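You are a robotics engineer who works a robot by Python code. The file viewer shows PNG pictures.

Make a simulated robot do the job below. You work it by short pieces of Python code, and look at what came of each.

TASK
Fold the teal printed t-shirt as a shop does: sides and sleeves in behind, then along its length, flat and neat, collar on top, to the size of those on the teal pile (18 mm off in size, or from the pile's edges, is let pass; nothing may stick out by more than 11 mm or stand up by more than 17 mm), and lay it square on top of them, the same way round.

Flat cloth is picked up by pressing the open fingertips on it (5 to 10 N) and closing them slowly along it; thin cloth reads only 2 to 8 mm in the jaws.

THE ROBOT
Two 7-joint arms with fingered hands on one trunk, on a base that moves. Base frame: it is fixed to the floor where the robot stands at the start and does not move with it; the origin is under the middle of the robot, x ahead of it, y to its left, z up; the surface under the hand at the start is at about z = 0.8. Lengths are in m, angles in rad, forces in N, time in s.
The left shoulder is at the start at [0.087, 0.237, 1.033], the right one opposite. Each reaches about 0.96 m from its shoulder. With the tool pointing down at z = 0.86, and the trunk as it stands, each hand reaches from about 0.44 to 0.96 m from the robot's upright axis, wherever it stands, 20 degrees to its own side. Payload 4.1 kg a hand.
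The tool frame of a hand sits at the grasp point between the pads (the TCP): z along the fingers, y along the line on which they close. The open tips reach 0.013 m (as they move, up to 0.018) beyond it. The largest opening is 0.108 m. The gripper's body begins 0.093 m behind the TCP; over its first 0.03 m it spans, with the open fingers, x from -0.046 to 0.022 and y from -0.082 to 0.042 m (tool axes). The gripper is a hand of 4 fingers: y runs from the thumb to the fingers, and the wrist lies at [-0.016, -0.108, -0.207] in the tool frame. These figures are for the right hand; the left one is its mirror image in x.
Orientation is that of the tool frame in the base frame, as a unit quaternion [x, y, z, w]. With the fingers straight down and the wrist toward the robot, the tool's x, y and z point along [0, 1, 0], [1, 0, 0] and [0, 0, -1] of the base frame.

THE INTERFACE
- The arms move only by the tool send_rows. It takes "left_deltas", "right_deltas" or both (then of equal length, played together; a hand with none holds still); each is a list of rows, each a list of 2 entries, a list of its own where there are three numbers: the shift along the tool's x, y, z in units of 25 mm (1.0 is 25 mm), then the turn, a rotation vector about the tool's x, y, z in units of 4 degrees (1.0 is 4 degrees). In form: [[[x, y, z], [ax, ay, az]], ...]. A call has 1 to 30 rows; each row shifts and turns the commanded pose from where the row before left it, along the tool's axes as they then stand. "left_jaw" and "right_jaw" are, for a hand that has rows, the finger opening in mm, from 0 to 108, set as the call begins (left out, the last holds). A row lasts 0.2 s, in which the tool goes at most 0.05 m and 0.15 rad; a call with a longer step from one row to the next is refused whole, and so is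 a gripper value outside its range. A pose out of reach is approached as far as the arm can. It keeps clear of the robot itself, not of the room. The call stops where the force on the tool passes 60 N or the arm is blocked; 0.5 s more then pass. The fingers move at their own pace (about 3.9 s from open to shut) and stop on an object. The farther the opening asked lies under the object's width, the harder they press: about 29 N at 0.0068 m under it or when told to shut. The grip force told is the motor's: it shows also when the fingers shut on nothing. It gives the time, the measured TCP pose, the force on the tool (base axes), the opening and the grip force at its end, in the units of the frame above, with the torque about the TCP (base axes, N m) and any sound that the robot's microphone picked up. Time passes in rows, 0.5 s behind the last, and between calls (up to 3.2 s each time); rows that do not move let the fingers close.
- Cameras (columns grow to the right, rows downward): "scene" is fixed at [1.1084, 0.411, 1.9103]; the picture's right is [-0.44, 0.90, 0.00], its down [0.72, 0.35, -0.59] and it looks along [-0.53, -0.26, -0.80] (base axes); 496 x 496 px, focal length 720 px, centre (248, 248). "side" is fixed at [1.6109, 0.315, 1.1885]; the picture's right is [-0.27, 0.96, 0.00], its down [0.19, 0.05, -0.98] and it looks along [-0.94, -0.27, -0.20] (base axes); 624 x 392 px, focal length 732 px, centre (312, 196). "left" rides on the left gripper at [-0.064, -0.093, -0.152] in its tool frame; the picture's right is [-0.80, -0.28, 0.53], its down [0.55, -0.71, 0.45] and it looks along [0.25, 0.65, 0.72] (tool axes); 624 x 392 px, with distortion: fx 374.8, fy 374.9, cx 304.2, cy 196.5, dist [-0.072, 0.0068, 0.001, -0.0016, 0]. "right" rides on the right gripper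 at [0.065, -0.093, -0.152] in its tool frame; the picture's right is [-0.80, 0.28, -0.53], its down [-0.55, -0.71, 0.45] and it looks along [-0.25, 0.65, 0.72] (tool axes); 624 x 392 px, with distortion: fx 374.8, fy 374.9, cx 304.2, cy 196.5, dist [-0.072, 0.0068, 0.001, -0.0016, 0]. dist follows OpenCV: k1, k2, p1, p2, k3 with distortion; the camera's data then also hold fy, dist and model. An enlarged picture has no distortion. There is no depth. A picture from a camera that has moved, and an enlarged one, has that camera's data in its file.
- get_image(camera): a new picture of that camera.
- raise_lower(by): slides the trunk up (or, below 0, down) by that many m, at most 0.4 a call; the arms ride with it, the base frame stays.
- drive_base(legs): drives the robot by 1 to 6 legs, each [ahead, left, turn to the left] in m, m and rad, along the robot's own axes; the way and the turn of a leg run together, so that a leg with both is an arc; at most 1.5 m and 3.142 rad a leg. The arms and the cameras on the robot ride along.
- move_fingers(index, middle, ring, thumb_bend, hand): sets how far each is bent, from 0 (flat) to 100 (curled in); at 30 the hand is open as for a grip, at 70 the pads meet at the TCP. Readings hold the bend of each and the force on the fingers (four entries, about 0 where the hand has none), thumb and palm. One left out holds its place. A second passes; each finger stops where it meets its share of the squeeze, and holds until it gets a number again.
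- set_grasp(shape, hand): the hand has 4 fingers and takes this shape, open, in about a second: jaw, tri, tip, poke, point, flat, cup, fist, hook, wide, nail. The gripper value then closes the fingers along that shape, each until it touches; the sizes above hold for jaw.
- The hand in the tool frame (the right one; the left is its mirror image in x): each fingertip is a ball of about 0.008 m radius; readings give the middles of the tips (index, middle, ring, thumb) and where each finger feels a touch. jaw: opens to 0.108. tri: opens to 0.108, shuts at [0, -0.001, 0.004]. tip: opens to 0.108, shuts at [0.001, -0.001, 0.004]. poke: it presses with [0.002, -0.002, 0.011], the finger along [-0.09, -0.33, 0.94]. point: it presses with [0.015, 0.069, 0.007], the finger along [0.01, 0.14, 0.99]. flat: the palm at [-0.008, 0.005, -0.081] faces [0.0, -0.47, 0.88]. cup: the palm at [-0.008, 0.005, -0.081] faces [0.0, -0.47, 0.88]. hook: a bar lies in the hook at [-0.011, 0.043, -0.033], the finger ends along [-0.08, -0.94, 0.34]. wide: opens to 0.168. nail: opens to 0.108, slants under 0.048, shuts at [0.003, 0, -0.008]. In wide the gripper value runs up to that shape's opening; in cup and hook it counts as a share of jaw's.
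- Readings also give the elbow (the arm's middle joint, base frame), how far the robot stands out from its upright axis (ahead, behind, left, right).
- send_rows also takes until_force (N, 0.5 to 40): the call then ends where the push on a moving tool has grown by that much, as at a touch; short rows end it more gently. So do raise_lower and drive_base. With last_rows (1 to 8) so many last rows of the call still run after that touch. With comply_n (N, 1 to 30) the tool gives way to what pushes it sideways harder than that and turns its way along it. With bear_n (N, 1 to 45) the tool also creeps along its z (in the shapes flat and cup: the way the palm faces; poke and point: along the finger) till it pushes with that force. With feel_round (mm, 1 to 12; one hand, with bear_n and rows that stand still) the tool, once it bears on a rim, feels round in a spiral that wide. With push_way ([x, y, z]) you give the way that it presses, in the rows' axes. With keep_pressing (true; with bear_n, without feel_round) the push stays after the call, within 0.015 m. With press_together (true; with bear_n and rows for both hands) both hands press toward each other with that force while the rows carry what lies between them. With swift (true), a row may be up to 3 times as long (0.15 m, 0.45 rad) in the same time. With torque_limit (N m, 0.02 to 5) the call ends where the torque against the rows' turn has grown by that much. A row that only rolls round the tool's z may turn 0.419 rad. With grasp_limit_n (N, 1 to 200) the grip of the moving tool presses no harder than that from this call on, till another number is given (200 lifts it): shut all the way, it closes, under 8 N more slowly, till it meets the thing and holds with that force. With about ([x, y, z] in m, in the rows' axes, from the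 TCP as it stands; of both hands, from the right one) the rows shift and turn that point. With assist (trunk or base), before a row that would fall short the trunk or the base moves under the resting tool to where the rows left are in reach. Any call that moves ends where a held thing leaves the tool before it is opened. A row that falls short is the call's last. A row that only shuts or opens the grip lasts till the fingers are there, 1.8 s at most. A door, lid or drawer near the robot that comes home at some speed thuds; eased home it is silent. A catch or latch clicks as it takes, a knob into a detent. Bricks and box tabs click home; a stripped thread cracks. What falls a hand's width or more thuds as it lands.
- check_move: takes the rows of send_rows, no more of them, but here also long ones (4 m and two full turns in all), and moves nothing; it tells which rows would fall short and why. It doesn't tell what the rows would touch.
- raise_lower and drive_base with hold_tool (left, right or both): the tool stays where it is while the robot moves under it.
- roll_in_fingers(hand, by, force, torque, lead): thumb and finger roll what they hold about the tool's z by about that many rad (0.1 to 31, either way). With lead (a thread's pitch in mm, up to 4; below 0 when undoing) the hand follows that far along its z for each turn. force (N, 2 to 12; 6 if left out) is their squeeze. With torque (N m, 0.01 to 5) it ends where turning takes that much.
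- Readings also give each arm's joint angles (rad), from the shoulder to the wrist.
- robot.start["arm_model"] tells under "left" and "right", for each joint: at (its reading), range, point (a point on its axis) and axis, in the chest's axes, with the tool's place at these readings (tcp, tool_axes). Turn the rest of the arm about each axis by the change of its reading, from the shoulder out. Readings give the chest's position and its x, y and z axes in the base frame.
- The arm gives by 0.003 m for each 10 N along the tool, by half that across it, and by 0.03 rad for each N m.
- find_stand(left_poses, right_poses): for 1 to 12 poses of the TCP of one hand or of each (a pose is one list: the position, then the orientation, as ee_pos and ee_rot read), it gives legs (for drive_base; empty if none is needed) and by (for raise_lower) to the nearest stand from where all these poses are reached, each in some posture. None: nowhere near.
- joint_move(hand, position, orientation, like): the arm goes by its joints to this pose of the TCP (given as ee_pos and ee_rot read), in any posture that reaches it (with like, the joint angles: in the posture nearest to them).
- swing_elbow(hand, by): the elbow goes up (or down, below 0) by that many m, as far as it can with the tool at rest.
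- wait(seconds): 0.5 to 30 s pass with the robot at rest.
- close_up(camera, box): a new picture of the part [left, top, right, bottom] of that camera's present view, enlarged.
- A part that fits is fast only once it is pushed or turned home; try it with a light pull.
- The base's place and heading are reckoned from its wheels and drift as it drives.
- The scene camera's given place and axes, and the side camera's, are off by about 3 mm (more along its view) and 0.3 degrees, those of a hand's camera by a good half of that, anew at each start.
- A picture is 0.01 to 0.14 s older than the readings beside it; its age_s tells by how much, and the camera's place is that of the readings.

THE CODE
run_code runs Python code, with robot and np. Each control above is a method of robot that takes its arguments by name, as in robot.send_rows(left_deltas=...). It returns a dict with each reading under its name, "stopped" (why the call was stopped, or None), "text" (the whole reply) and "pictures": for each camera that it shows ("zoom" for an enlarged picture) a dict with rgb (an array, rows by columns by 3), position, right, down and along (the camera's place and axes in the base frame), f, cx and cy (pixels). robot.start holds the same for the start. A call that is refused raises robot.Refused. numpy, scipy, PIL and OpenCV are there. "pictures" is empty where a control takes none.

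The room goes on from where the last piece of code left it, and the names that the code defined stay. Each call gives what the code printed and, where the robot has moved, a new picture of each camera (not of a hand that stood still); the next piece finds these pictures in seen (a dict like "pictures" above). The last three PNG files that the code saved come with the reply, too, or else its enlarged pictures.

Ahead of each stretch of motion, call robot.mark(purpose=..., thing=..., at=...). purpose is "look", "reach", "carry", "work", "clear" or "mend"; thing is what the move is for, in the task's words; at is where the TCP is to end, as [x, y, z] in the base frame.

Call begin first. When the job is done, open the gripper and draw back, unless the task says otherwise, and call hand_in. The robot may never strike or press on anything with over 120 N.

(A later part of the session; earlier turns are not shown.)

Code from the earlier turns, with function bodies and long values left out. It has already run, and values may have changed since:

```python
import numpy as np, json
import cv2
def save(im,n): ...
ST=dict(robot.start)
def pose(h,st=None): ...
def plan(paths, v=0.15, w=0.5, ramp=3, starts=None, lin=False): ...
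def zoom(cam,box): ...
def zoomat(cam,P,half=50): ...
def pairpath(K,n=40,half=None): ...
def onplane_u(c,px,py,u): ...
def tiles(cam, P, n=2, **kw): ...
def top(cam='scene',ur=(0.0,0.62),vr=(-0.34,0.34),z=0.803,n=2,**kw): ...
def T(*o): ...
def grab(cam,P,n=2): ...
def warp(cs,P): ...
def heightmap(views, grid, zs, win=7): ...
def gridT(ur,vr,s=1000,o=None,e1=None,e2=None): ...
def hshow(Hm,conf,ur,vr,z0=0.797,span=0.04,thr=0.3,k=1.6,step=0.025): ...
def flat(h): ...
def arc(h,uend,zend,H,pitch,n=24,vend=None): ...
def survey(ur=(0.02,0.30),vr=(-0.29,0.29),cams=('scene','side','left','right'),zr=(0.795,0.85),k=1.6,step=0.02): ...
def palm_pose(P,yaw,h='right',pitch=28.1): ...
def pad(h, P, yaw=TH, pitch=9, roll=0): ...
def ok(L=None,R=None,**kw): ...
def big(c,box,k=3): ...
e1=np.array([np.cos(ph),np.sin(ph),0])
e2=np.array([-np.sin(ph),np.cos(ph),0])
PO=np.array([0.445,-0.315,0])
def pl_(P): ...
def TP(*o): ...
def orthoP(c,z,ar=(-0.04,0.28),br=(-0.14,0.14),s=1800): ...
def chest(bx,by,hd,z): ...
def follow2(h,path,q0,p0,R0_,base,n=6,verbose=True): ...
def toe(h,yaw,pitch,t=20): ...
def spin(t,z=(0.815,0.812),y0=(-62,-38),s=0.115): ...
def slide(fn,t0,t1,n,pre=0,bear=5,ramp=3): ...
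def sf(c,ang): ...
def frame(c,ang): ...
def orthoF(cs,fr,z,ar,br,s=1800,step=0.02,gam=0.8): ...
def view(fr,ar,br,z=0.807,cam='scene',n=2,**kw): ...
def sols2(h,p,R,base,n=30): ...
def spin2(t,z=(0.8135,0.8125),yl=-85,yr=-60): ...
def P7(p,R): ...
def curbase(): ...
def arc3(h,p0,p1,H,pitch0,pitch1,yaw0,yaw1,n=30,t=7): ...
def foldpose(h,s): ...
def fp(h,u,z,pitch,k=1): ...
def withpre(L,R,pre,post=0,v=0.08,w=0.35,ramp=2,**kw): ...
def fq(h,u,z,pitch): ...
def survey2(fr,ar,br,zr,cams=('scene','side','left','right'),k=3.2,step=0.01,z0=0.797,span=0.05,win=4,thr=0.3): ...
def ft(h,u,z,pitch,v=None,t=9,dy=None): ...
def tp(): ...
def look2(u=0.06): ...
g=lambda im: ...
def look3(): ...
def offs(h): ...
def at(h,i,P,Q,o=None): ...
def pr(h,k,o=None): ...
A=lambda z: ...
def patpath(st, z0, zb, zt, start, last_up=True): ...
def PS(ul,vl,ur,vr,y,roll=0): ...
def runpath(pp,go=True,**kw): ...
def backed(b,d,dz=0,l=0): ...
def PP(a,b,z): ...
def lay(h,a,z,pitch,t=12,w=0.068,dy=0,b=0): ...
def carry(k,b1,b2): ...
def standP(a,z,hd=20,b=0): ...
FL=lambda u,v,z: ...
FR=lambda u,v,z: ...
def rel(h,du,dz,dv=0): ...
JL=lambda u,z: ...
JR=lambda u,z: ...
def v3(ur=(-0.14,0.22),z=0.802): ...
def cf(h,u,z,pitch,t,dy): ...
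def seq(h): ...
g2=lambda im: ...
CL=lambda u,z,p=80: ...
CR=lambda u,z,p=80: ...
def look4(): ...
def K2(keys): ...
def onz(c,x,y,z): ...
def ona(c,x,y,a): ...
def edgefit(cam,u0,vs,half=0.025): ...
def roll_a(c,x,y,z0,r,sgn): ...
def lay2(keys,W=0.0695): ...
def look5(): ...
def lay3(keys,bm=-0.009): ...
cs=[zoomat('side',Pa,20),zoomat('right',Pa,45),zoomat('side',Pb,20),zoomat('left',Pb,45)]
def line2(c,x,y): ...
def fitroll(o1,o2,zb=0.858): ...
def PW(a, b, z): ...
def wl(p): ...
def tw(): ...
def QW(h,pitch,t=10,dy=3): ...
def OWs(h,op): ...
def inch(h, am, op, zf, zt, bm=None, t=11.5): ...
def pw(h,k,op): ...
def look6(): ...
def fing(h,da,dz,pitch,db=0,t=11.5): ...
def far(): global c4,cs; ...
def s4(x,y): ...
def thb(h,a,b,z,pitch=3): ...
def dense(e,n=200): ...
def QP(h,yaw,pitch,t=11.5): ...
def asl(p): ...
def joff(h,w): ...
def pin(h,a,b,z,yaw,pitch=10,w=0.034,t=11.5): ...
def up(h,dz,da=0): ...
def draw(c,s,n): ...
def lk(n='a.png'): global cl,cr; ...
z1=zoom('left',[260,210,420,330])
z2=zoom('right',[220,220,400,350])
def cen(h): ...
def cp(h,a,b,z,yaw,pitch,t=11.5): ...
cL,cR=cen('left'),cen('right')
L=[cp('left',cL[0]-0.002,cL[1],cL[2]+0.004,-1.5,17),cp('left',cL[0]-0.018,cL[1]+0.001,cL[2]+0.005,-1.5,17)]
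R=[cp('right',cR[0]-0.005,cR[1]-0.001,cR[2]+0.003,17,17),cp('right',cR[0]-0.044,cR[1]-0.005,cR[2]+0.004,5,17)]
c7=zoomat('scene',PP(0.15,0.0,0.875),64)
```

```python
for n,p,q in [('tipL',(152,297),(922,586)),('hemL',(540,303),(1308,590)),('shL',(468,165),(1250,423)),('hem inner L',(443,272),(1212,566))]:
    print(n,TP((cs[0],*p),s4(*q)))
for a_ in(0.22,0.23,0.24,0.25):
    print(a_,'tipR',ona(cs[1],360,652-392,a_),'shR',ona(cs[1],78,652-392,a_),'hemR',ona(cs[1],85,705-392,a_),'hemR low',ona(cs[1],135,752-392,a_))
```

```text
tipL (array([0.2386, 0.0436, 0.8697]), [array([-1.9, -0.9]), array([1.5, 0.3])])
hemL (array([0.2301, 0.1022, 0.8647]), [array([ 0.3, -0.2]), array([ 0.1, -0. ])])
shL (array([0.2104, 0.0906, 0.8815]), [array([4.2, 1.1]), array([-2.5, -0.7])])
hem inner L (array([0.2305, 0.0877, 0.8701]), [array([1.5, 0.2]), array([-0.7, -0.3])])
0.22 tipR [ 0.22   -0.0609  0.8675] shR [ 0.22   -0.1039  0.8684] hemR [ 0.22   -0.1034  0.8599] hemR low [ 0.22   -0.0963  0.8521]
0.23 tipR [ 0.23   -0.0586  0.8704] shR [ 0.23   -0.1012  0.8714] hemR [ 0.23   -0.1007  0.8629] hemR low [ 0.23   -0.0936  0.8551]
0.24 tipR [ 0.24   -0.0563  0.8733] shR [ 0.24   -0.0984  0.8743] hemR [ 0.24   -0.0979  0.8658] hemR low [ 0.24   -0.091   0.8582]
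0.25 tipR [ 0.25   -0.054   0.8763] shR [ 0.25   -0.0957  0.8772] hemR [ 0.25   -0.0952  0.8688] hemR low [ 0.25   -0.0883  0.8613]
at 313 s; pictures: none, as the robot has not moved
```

```python
cL,cR=cen('left'),cen('right');print(cL,cR)
L=[cp('left',cL[0]-0.020,cL[1],cL[2]+0.001,-1.5,17)]
R=[cp('right',cR[0]-0.028,cR[1]-0.001,cR[2]+0.003,1.5,17)]
robot.mark(purpose='mend',thing='teal t-shirt, fold edge',at=R[-1][0].tolist())
r=withpre(L,R,0,v=0.035);tw();lk('c.png');far()
```

```text
[0.0239 0.0572 0.8778] [ 0.0242 -0.0597  0.876 ]
stopped: None t 314.6 chest [-0.0124, -0.4909, 1.1781]
left uvz [ 0.0399 -0.4202  0.8847] xy [ 0.4293 -0.2647] F [0.2, -0.2, -0.8] open 0.0 grip 28.9 ff [0.1, 0.0, 0.0, 0.0, 0.0, 0.1] q [0.728, 0.777, -1.351, 2.449, -0.106, -1.571, 1.679]
right uvz [ 0.0589 -0.5379  0.8848] xy [ 0.4634 -0.3789] F [1.9, 2.0, 0.8] open 0.0 grip 29.0 ff [0.0, 0.0, 0.0, 0.1, 0.0, 0.0] q [0.988, 0.824, -1.637, 2.468, -0.077, -1.6, 1.97]
left err mm [-0.2 -0.4 -0.3] 7 rows
right err mm [ 0.3  0.3 -0.4] 7 rows
left [[0.0103, 0.0463, 0.8807], [0.0174, 0.0662, 0.8813], [0.0096, 0.0837, 0.8771], [-0.004, 0.0561, 0.8774]] 0.0 [64.0, 66.0, 71.0, 70.0] [0.1, 0.0, 0.0, 0.0, 0.0, 0.1]
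right [[0.0004, -0.0505, 0.8811], [0.0063, -0.0708, 0.8814], [0.0024, -0.0884, 0.8802], [-0.0099, -0.0605, 0.8781]] 0.0 [67.0, 70.0, 71.0, 71.0] [0.0, 0.0, 0.0, 0.1, 0.0, 0.0]
at 315 s; pictures: scene, right, left, side, c.png, b.png, a.png
```

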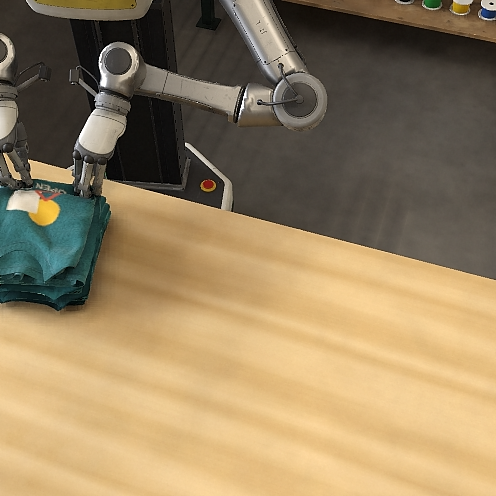

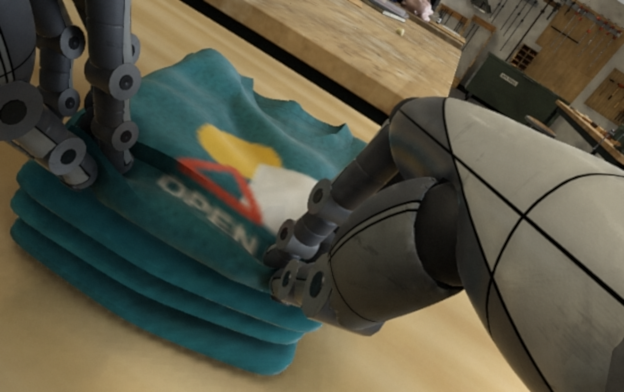

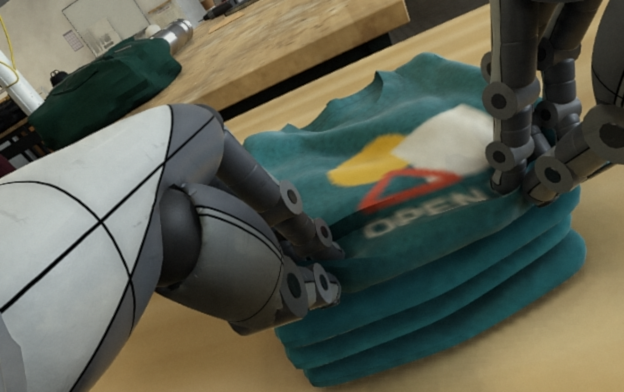

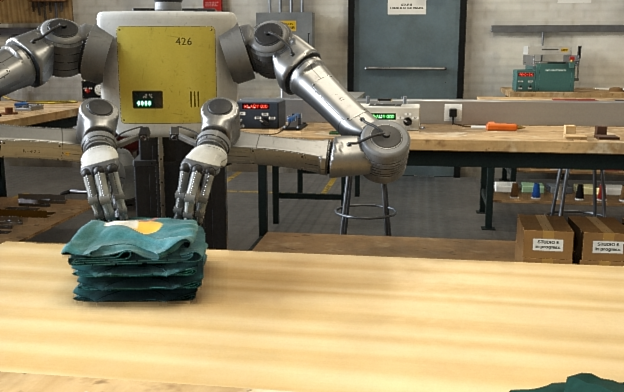

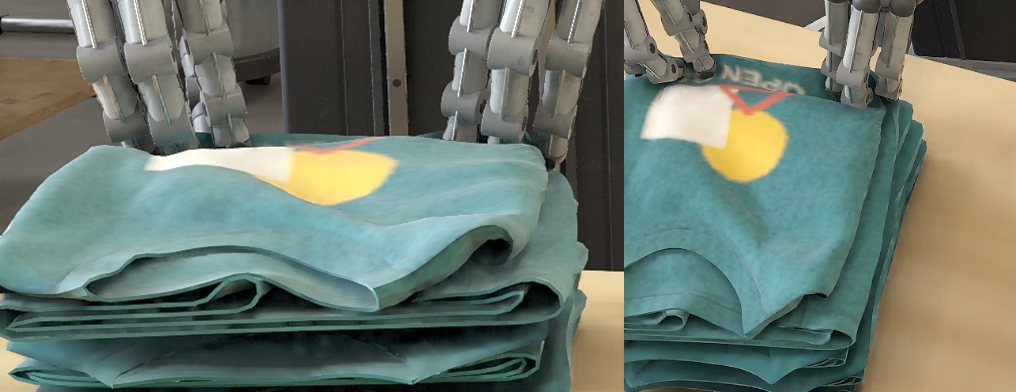

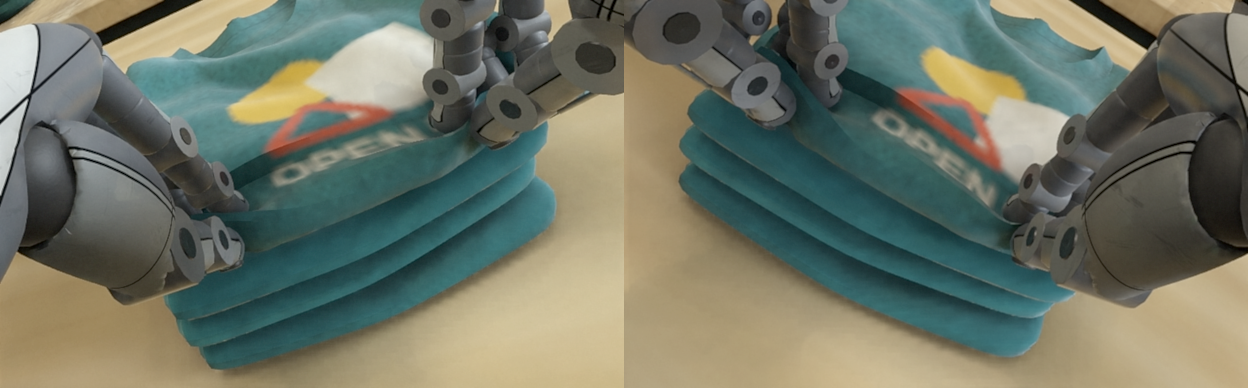

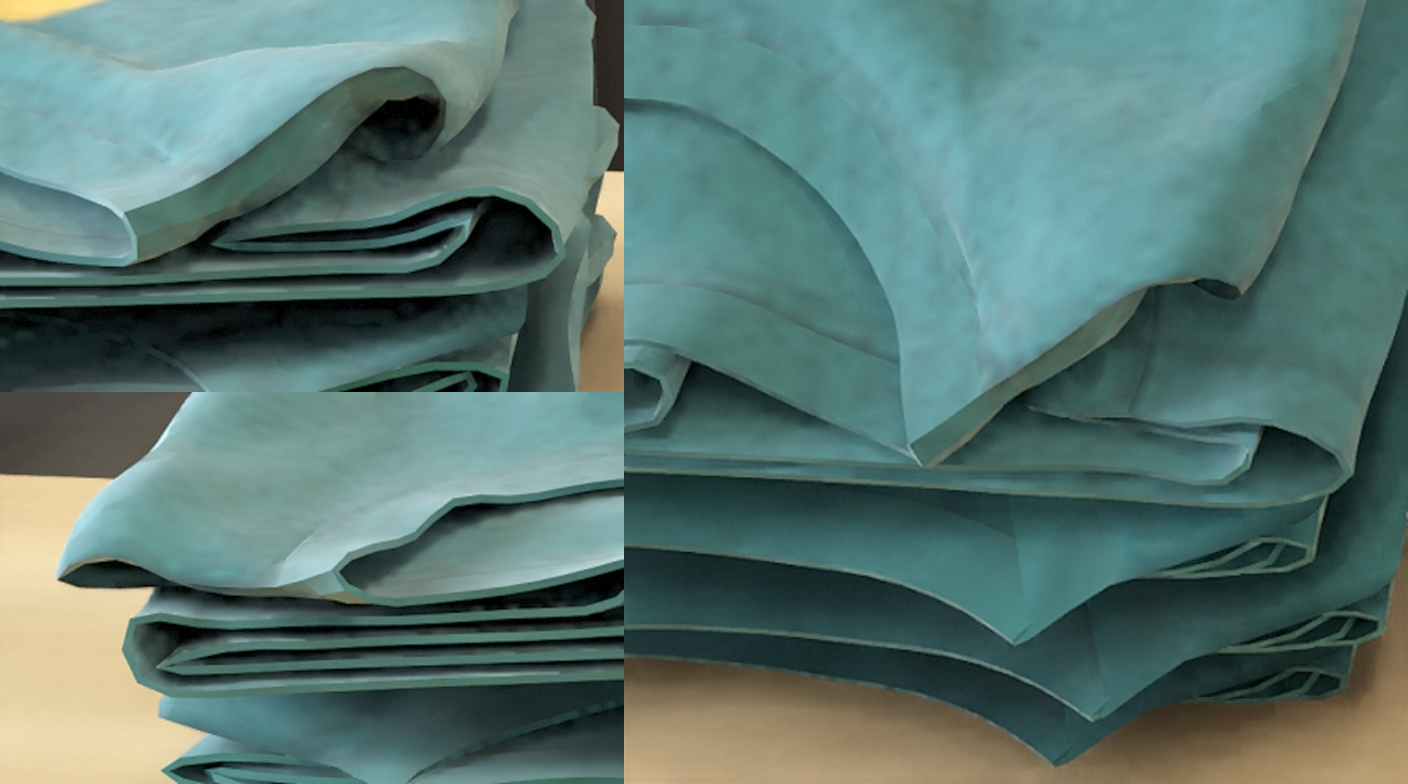

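```python
for n,p,q in [('tipL',(130,245),(918,455)),('hemL',(562,250),(1352,472)),('shL',(442,110),(1243,288)),('hem inner L',(467,228),(1250,458)),('flap end',(212,245),(1028,407)),('pile top shL',(525,325),(1315,555))]:
    print(n,TP((cs[0],*p),s4(*q)))
for a_ in(0.19,0.20,0.21,0.22,0.23):
    print(a_,'tipR',ona(cs[1],337,573-392,a_),'shR',ona(cs[1],58,580-392,a_),'hemR',ona(cs[1],125,650-392,a_),'pile shR',ona(cs[1],160,716-392,a_))
c7=zoomat('scene',PP(0.12,0.0,0.875),70);save(g(cv2.resize(c7['rgb'],(992,992))),'a.png')
outs=[]
for cam in('left','right'):
    o_,m_=view((PO-0.006*e2,e1,e2),(-0.05,0.27),(-0.13,0.13),z=0.88,cam=cam,s=2400);outs.append(o_)
save(g(np.hstack(outs)),'b.png')
```

```text
tipL (array([0.2156, 0.0372, 0.8715]), [array([-2.8, -1.2]), array([2. , 0.5])])
hemL (array([0.2087, 0.1043, 0.8669]), [array([1.7, 0.3]), array([-0.9, -0.3])])
shL (array([0.1869, 0.0843, 0.8843]), [array([2.9, 0.7]), array([-1.7, -0.5])])
hem inner L (array([0.2108, 0.0894, 0.8716]), [array([-0.2, -0.3]), array([0.4, 0. ])])
flap end (array([0.2015, 0.0491, 0.8667]), [array([4.3, 1.1]), array([-2.5, -0.7])])
pile top shL (array([0.2192, 0.0991, 0.8578]), [array([2. , 0.3]), array([-1. , -0.3])])
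0.19 tipR [ 0.19   -0.0708  0.8719] shR [ 0.19   -0.1144  0.8717] hemR [ 0.19   -0.1047  0.8599] pile shR [ 0.19   -0.0999  0.8488]
0.2 tipR [ 0.2    -0.0684  0.8747] shR [ 0.2    -0.1116  0.8745] hemR [ 0.2    -0.102   0.8628] pile shR [ 0.2    -0.0973  0.8518]
0.21 tipR [ 0.21   -0.0661  0.8775] shR [ 0.21   -0.1089  0.8773] hemR [ 0.21   -0.0994  0.8657] pile shR [ 0.21   -0.0947  0.8548]
0.22 tipR [ 0.22   -0.0637  0.8803] shR [ 0.22   -0.1061  0.8801] hemR [ 0.22   -0.0967  0.8686] pile shR [ 0.22   -0.0921  0.8578]
0.23 tipR [ 0.23   -0.0613  0.8831] shR [ 0.23   -0.1034  0.8829] hemR [ 0.23   -0.0941  0.8715] pile shR [ 0.23   -0.0895  0.8608]
at 315 s; pictures: a.png, b.png
```

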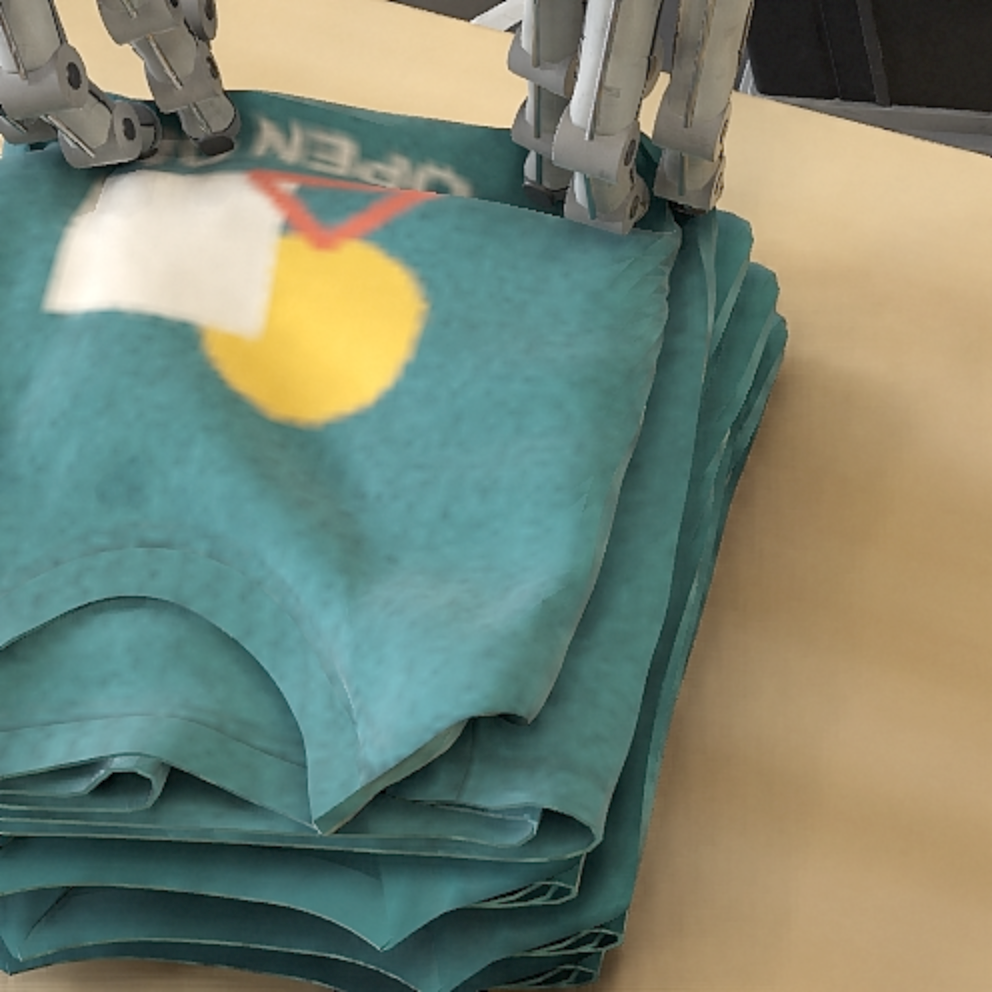

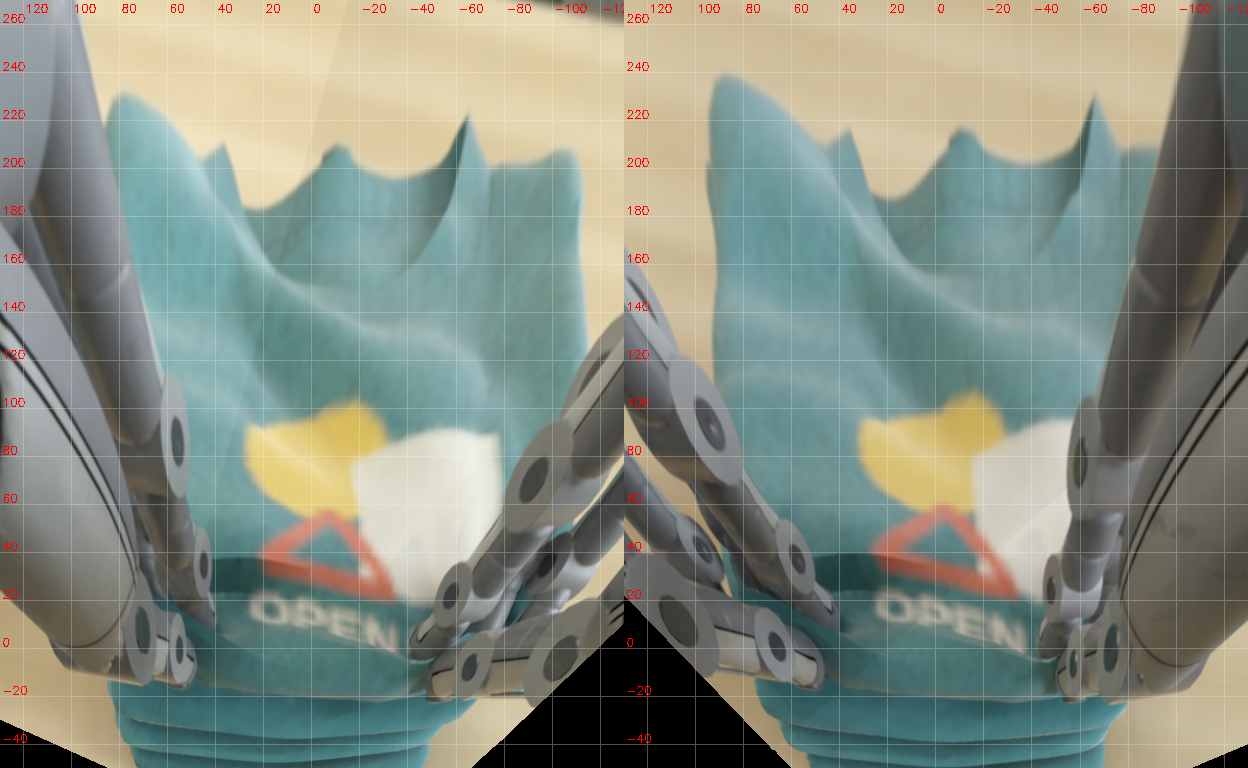

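```python
cL,cR=cen('left'),cen('right');print(cL,cR)
L=[cp('left',cL[0]-0.001,cL[1]+0.008,cL[2]-0.001,-1.5,17)]
R=[cp('right',cR[0]+0.001,cR[1]+0.008,cR[2]-0.001,1.5,17)]
robot.mark(purpose='mend',thing='teal t-shirt, fold edge',at=R[-1][0].tolist())
r=withpre(L,R,0,v=0.03,ramp=1)
# release: open, keeping the fingers from ploughing, then rise
cL,cR=cen('left'),cen('right')
L=[cp('left',cL[0]-0.006,cL[1],cL[2]+0.002,-1.5,16),cp('left',cL[0]-0.004,cL[1],0.90,-1.5,10),cp('left',cL[0]+0.03,cL[1]-0.005,0.935,-1.5,3)]
R=[cp('right',cR[0]-0.006,cR[1],cR[2]+0.002,1.5,16),cp('right',cR[0]-0.004,cR[1],0.90,1.5,10),cp('right',cR[0]+0.035,cR[1]-0.005,0.935,1.5,3)]
if ok(L,R,v=0.04):
    robot.mark(purpose='mend',thing='teal t-shirt, let go of the fold',at=R[-1][0].tolist())
    r=withpre(L,R,3,v=0.04,left_jaw=70,right_jaw=70);tw();lk()
```

```text
[0.0036 0.0568 0.8784] [-0.0035 -0.0605  0.8785]
stopped: None t 315.8 chest [-0.0125, -0.4911, 1.1781]
left uvz [ 0.037  -0.4124  0.8837] xy [ 0.4255 -0.2573] F [-0.3, -1.3, 0.0] open 0.0 grip 28.9 ff [0.0, 0.1, 0.0, 0.0, 0.0, 0.1] q [0.712, 0.799, -1.344, 2.457, -0.113, -1.56, 1.679]
right uvz [ 0.0575 -0.5295  0.8845] xy [ 0.461  -0.3708] F [1.8, 0.2, 1.1] open 0.0 grip 28.9 ff [0.0, 0.0, 0.0, 0.0, 0.0, 0.0] q [0.99, 0.794, -1.635, 2.454, -0.08, -1.618, 1.969]
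left err mm [-0.2  0.2  0.1] 3 rows
right err mm [-0.5  0.3  0.8] 3 rows
14 rows; every row is in reach
stopped: None t 320.1 chest [-0.012, -0.4908, 1.1772]
left uvz [ 0.0682 -0.4107  0.9409] xy [ 0.4562 -0.2516] F [-0.5, 1.4, -1.2] open 0.0708 grip 0.2 ff [0.1, 0.1, 0.1, 0.0, 0.1, 0.0] q [0.836, 0.756, -1.012, 2.447, 0.468, -1.676, 1.557]
right uvz [ 0.0944 -0.5274  0.941 ] xy [ 0.4973 -0.3639] F [-1.4, 0.1, 1.6] open 0.0679 grip 0.0 ff [0.0, 0.0, 0.0, 0.0, 0.1, 0.1] q [1.115, 0.88, -1.326, 2.449, 0.517, -1.522, 1.845]
left err mm [-0.2  0.1 -0.5] 16 rows
right err mm [ 0.7 -0.3 -0.4] 16 rows
left [[0.0748, 0.0511, 0.9378], [0.0757, 0.0683, 0.9345], [0.0768, 0.0866, 0.9347], [-0.0108, 0.0662, 0.9318]] 0.0708 [44.0, 44.0, 44.0, 44.0] [0.1, 0.1, 0.1, 0.0, 0.1, 0.0]
right [[0.0759, -0.0475, 0.9387], [0.0755, -0.066, 0.9348], [0.0765, -0.0837, 0.936], [-0.0098, -0.0647, 0.932]] 0.0679 [44.0, 44.0, 44.0, 47.0] [0.0, 0.0, 0.0, 0.0, 0.1, 0.1]
at 320 s; pictures: scene, right, left, side, a.png, b.png
```

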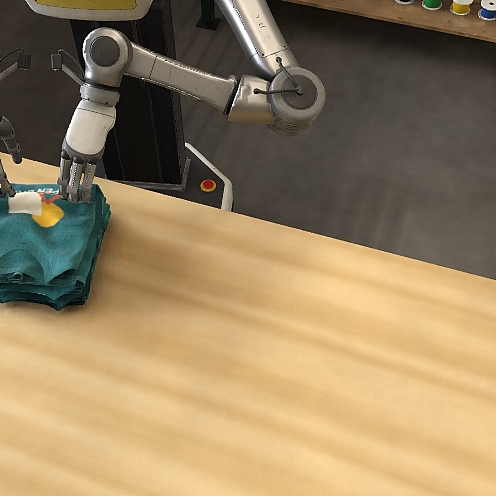

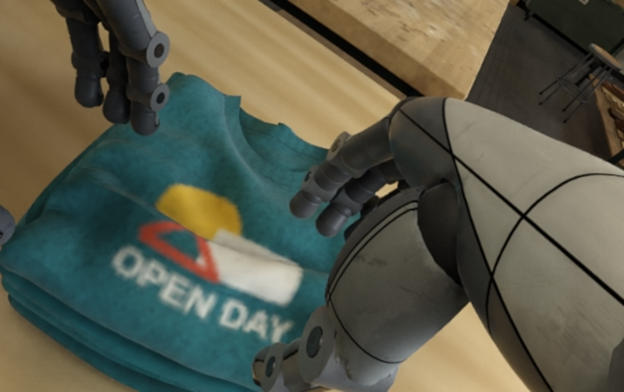

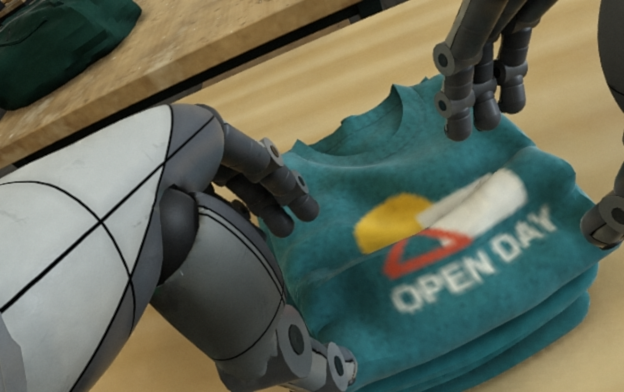

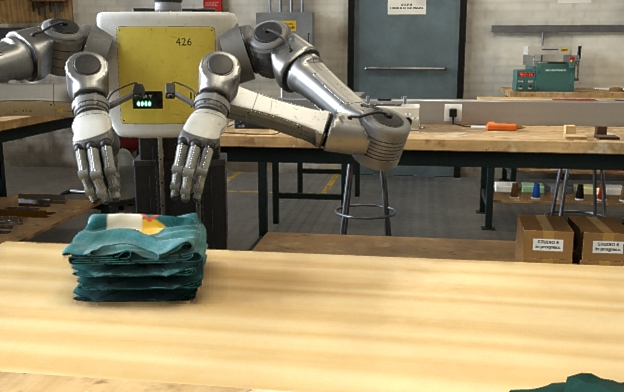

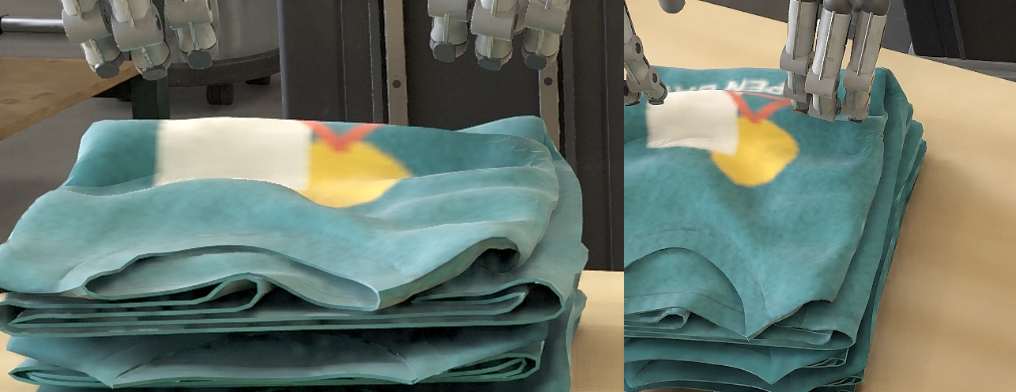

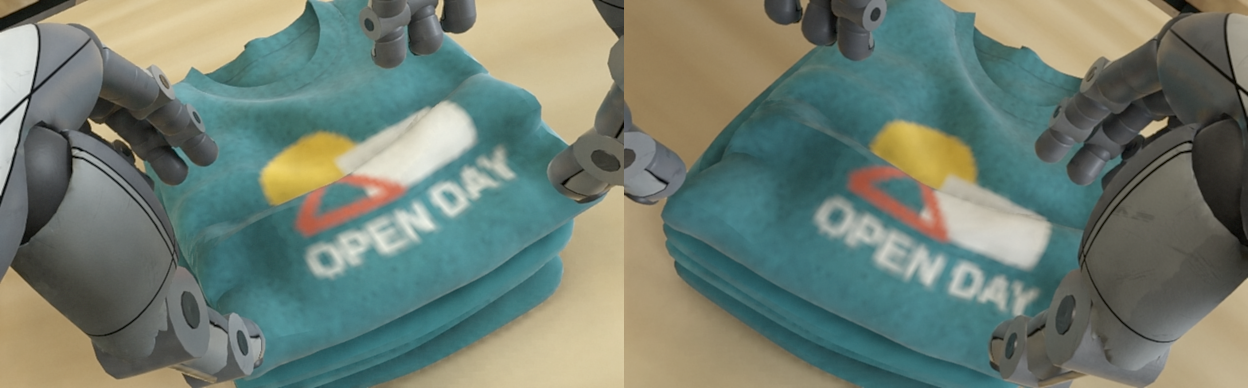

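```python
far()
outs=[]
for cam in('left','right'):
    o_,m_=view((PO-0.006*e2,e1,e2),(-0.06,0.26),(-0.13,0.13),z=0.88,cam=cam,s=2400);outs.append(o_)
save(g(np.hstack(outs)),'b.png')
c7=zoomat('scene',PP(0.10,0.0,0.88),70);save(g(cv2.resize(c7['rgb'],(992,992))),'c.png')
c8=zoomat('side',PP(0.11,0,0.885),46)
```

```text
at 320 s; pictures: a.png, b.png, c.png
```

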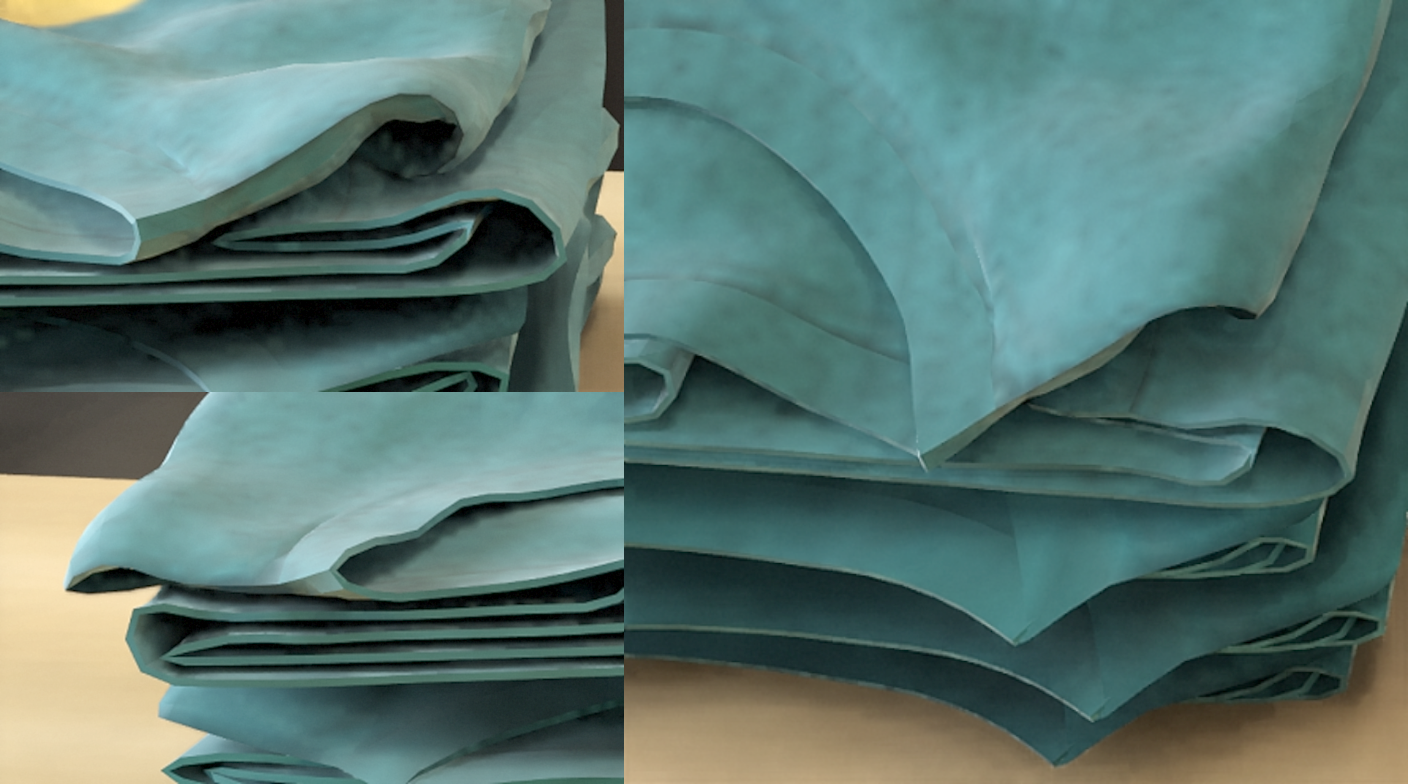

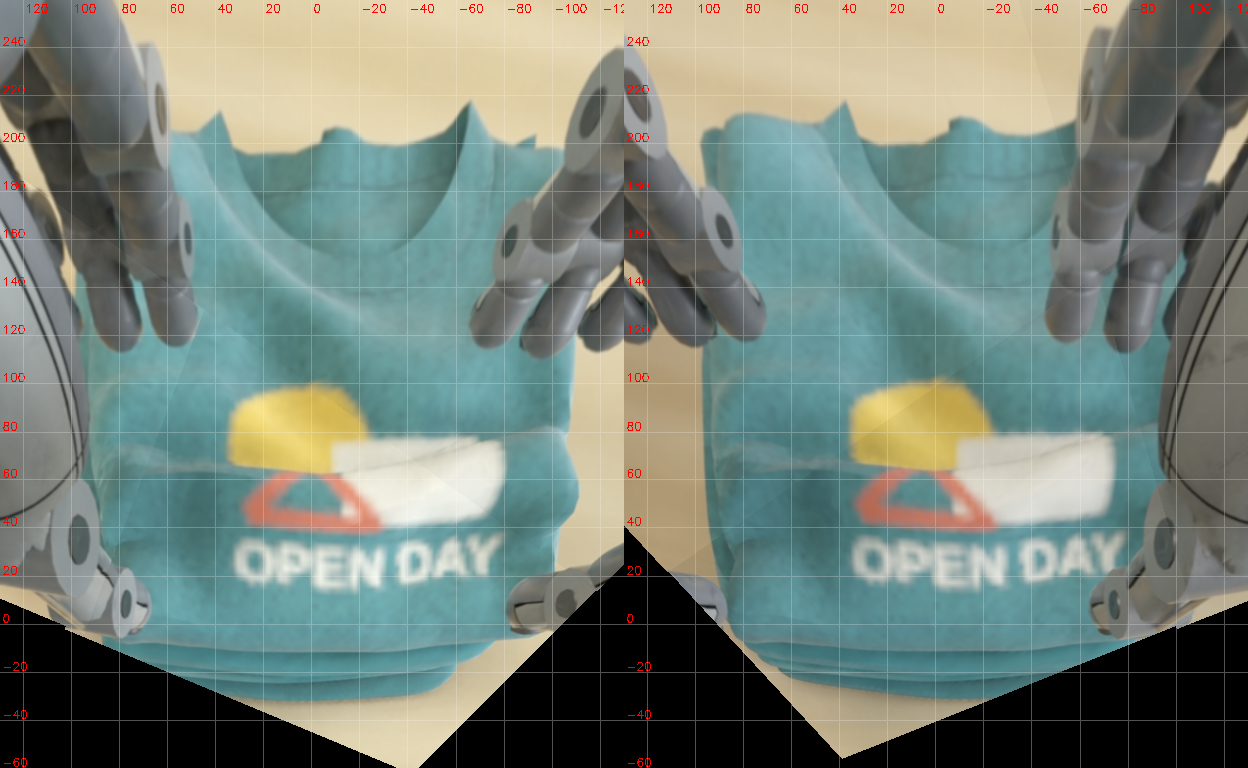

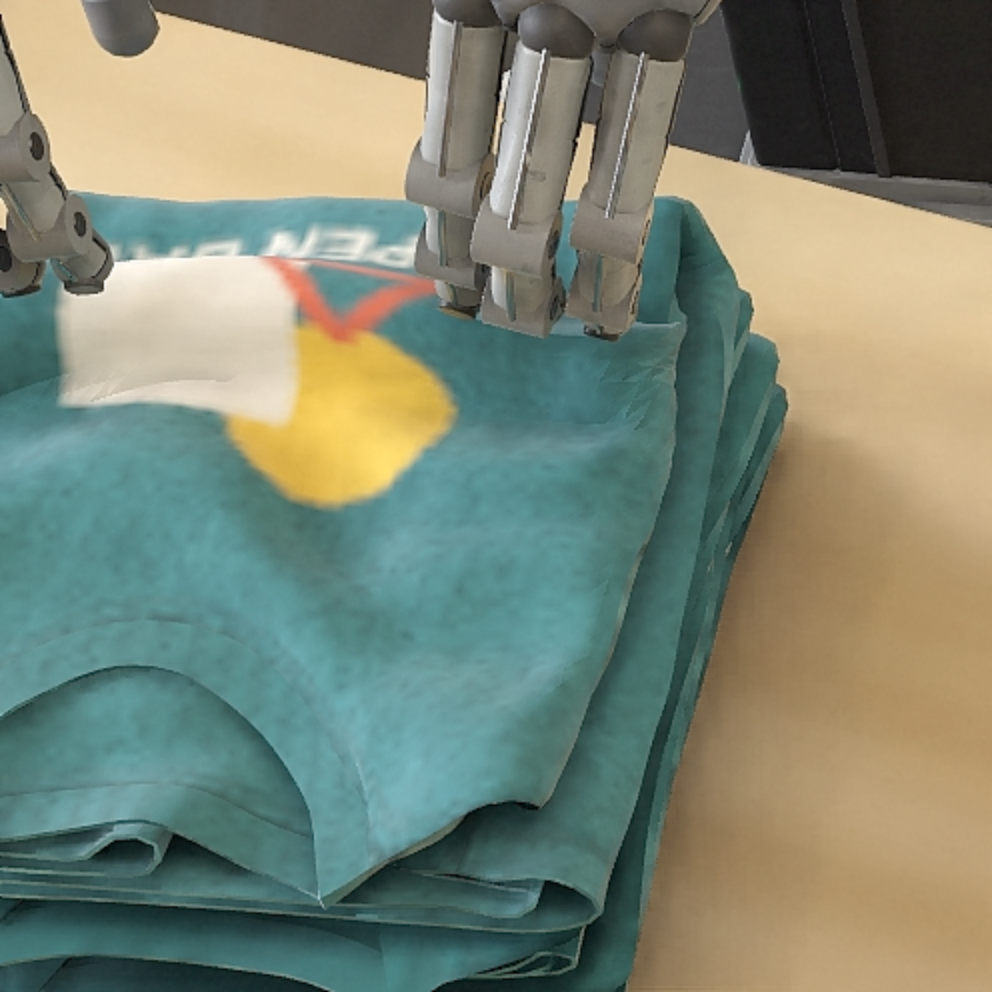

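```python
def fp(h,a,b,z,pitch=-7,yaw=None,t=11.5):
    Q=QP(h,(-1.5 if h=='left' else 1.5) if yaw is None else yaw,pitch,t);return PW(a,b,z)-Q.apply(offs(h)[1]),Q
L=[fp('left',0.135,0.058,0.925,-4),fp('left',0.152,0.056,0.90),fp('left',0.154,0.056,0.8825)]
R=[fp('right',0.135,-0.07,0.925,-4),fp('right',0.152,-0.072,0.90),fp('right',0.154,-0.072,0.8825)]
if ok(L,R,v=0.07):
    robot.mark(purpose='mend',thing='teal t-shirt, shoulders',at=L[-1][0].tolist())
    r=withpre(L,R,0,post=3,v=0.07);tw();print(ST['left_mean force'],ST['right_mean force']);lk()
```

```text
11 rows; every row is in reach
stopped: None t 322.8 chest [-0.0114, -0.4907, 1.1768]
left uvz [ 0.1489 -0.4062  0.8968] xy [ 0.5356 -0.2367] F [0.1, -0.8, -1.6] open 0.0708 grip 0.1 ff [0.1, 0.1, 0.0, 0.0, 0.0, 0.0] q [0.904, 0.681, -0.974, 2.089, 0.691, -1.522, 1.417]
right uvz [ 0.1743 -0.5169  0.896 ] xy [ 0.5751 -0.3431] F [0.2, 1.3, 0.2] open 0.0679 grip 0.0 ff [0.1, 0.1, 0.1, 0.1, 0.0, 0.0] q [1.138, 0.843, -1.286, 2.11, 0.778, -1.3, 1.641]
left err mm [-0.1  0.4  0.2] 13 rows
right err mm [ 0.4 -0.2 -0.2] 13 rows
left [[0.1538, 0.0393, 0.8859], [0.1539, 0.0565, 0.8826], [0.1549, 0.0748, 0.8828], [0.0684, 0.0535, 0.8957]] 0.0708 [44.0, 44.0, 44.0, 44.0] [0.1, 0.1, 0.0, 0.0, 0.0, 0.0]
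right [[0.1555, -0.0542, 0.8856], [0.1542, -0.0727, 0.8821], [0.1552, -0.0904, 0.8832], [0.0699, -0.0704, 0.8949]] 0.0679 [44.0, 44.0, 44.0, 47.0] [0.1, 0.1, 0.1, 0.1, 0.0, 0.0]
[0.41, -0.92, -1.59] [0.31, 1.12, 0.25]
at 323 s; pictures: scene, right, left, side, a.png, b.png
```

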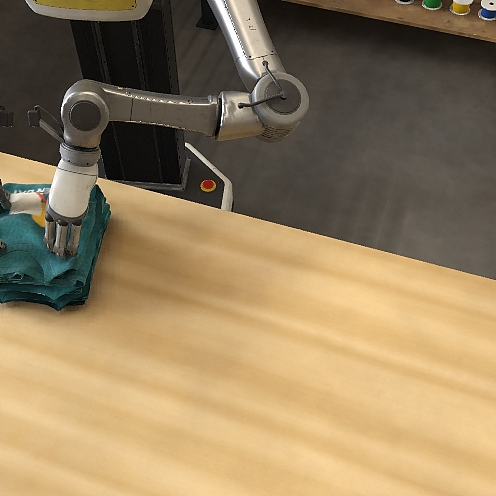

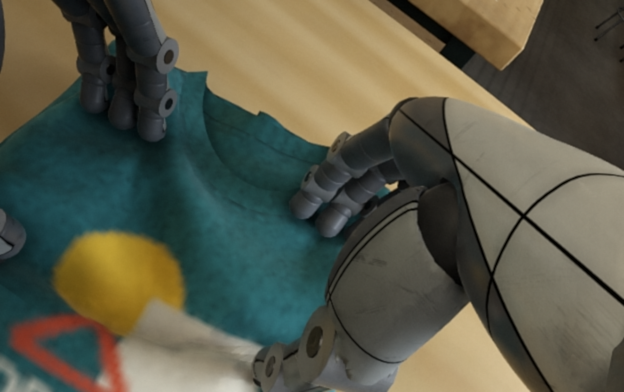

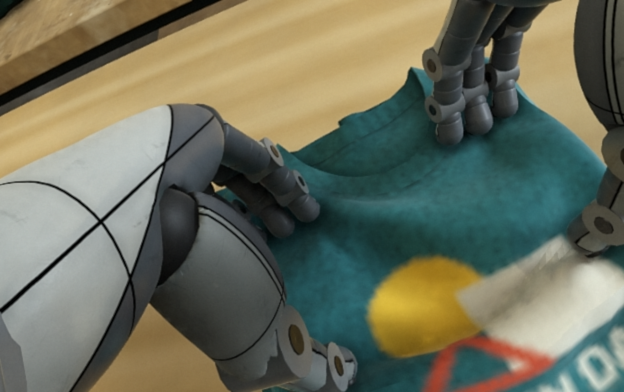

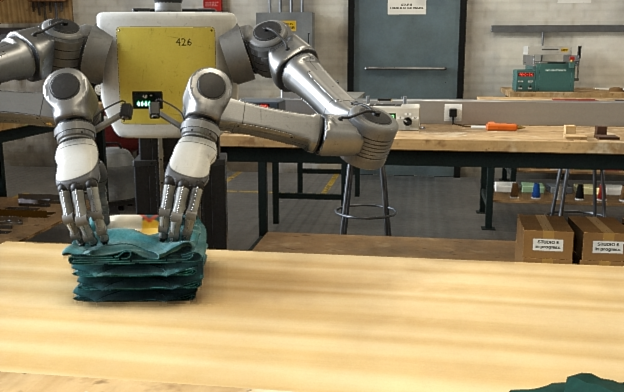

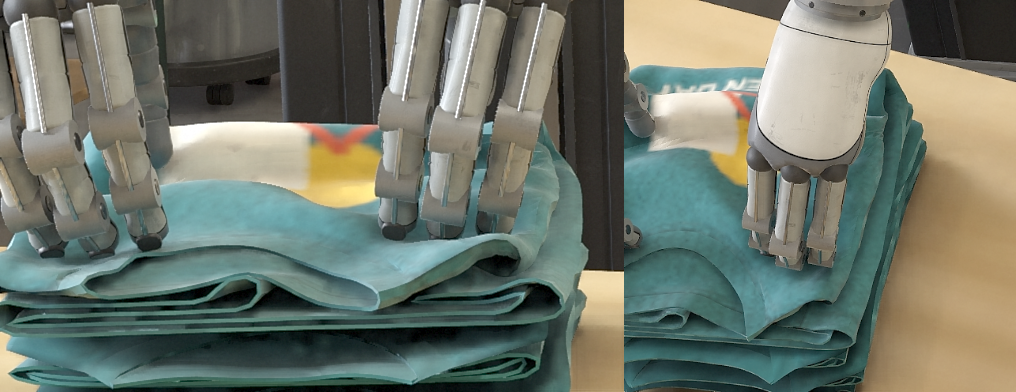

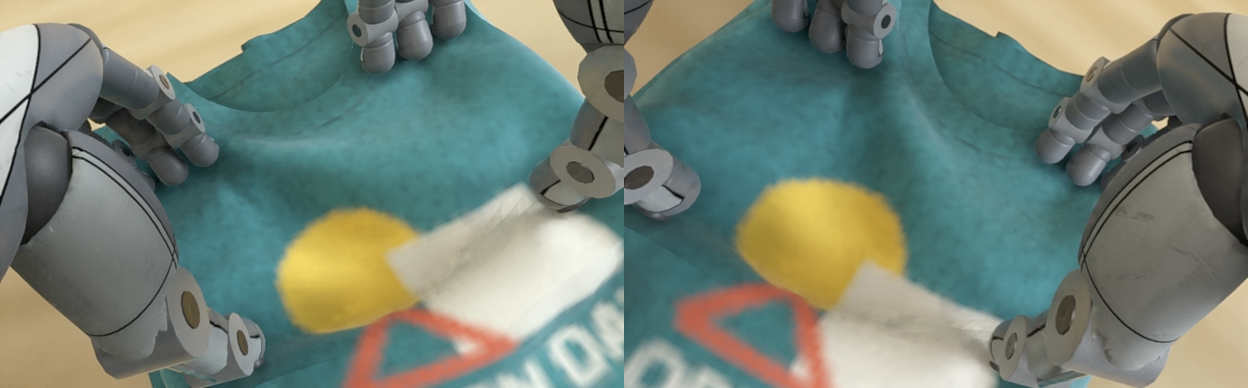

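```python
L=[fp('left',0.154,0.056,0.879),fp('left',0.163,0.0615,0.879)]
R=[fp('right',0.154,-0.072,0.879),fp('right',0.163,-0.0665,0.879)]
robot.mark(purpose='mend',thing='teal t-shirt, shoulders',at=L[-1][0].tolist())
pl=plan({'left':L,'right':R},0.015,0.3,1,lin=True)
for h in pl: pl[h]+= [pl[h][-1]]*2
r=runpath(pl);tw();print(ST['left_mean force'],ST['right_mean force']);lk('c.png');far()
```

```text
8 every row is in reach
left fingertips at the last pose, as now bent (base frame): [[0.586, -0.224, 0.885], [0.58, -0.207, 0.882], [0.574, -0.19, 0.882], [0.5, -0.238, 0.895]]
right fingertips at the last pose, as now bent (base frame): [[0.617, -0.31, 0.885], [0.622, -0.328, 0.882], [0.629, -0.344, 0.882], [0.542, -0.354, 0.894]]
stopped: None t 324.5 chest [-0.0116, -0.4908, 1.1768]
left uvz [ 0.1566 -0.3999  0.8938] xy [ 0.5424 -0.2294] F [0.3, -0.7, -1.2] open 0.0708 grip 0.1 ff [0.0, 0.0, 0.0, 0.0, 0.1, 0.1] q [0.902, 0.684, -0.969, 2.061, 0.695, -1.499, 1.395]
right uvz [ 0.1802 -0.5096  0.8927] xy [ 0.5801 -0.3351] F [-0.9, 0.4, 0.6] open 0.0689 grip 0.1 ff [0.0, 0.0, 0.0, 0.0, 0.1, 0.1] q [1.14, 0.822, -1.29, 2.08, 0.766, -1.288, 1.627]
left err [ 0.  -0.5  0.7]
right err [-1.2 -0.4 -0. ]
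left [[0.1627, 0.0439, 0.8829], [0.1628, 0.0611, 0.8796], [0.1638, 0.0782, 0.8809], [0.0773, 0.0581, 0.8927]] 0.0708 [44.0, 44.0, 44.0, 44.0] [0.0, 0.0, 0.0, 0.0, 0.1, 0.1]
right [[0.1629, -0.048, 0.8827], [0.1609, -0.066, 0.879], [0.1629, -0.0842, 0.8803], [0.0774, -0.0649, 0.8912]] 0.0689 [44.0, 44.0, 44.0, 45.0] [0.0, 0.0, 0.0, 0.0, 0.1, 0.1]
[0.26, -0.69, -1.25] [-0.98, 0.44, 0.77]
at 325 s; pictures: scene, right, left, side, c.png, b.png, a.png
```

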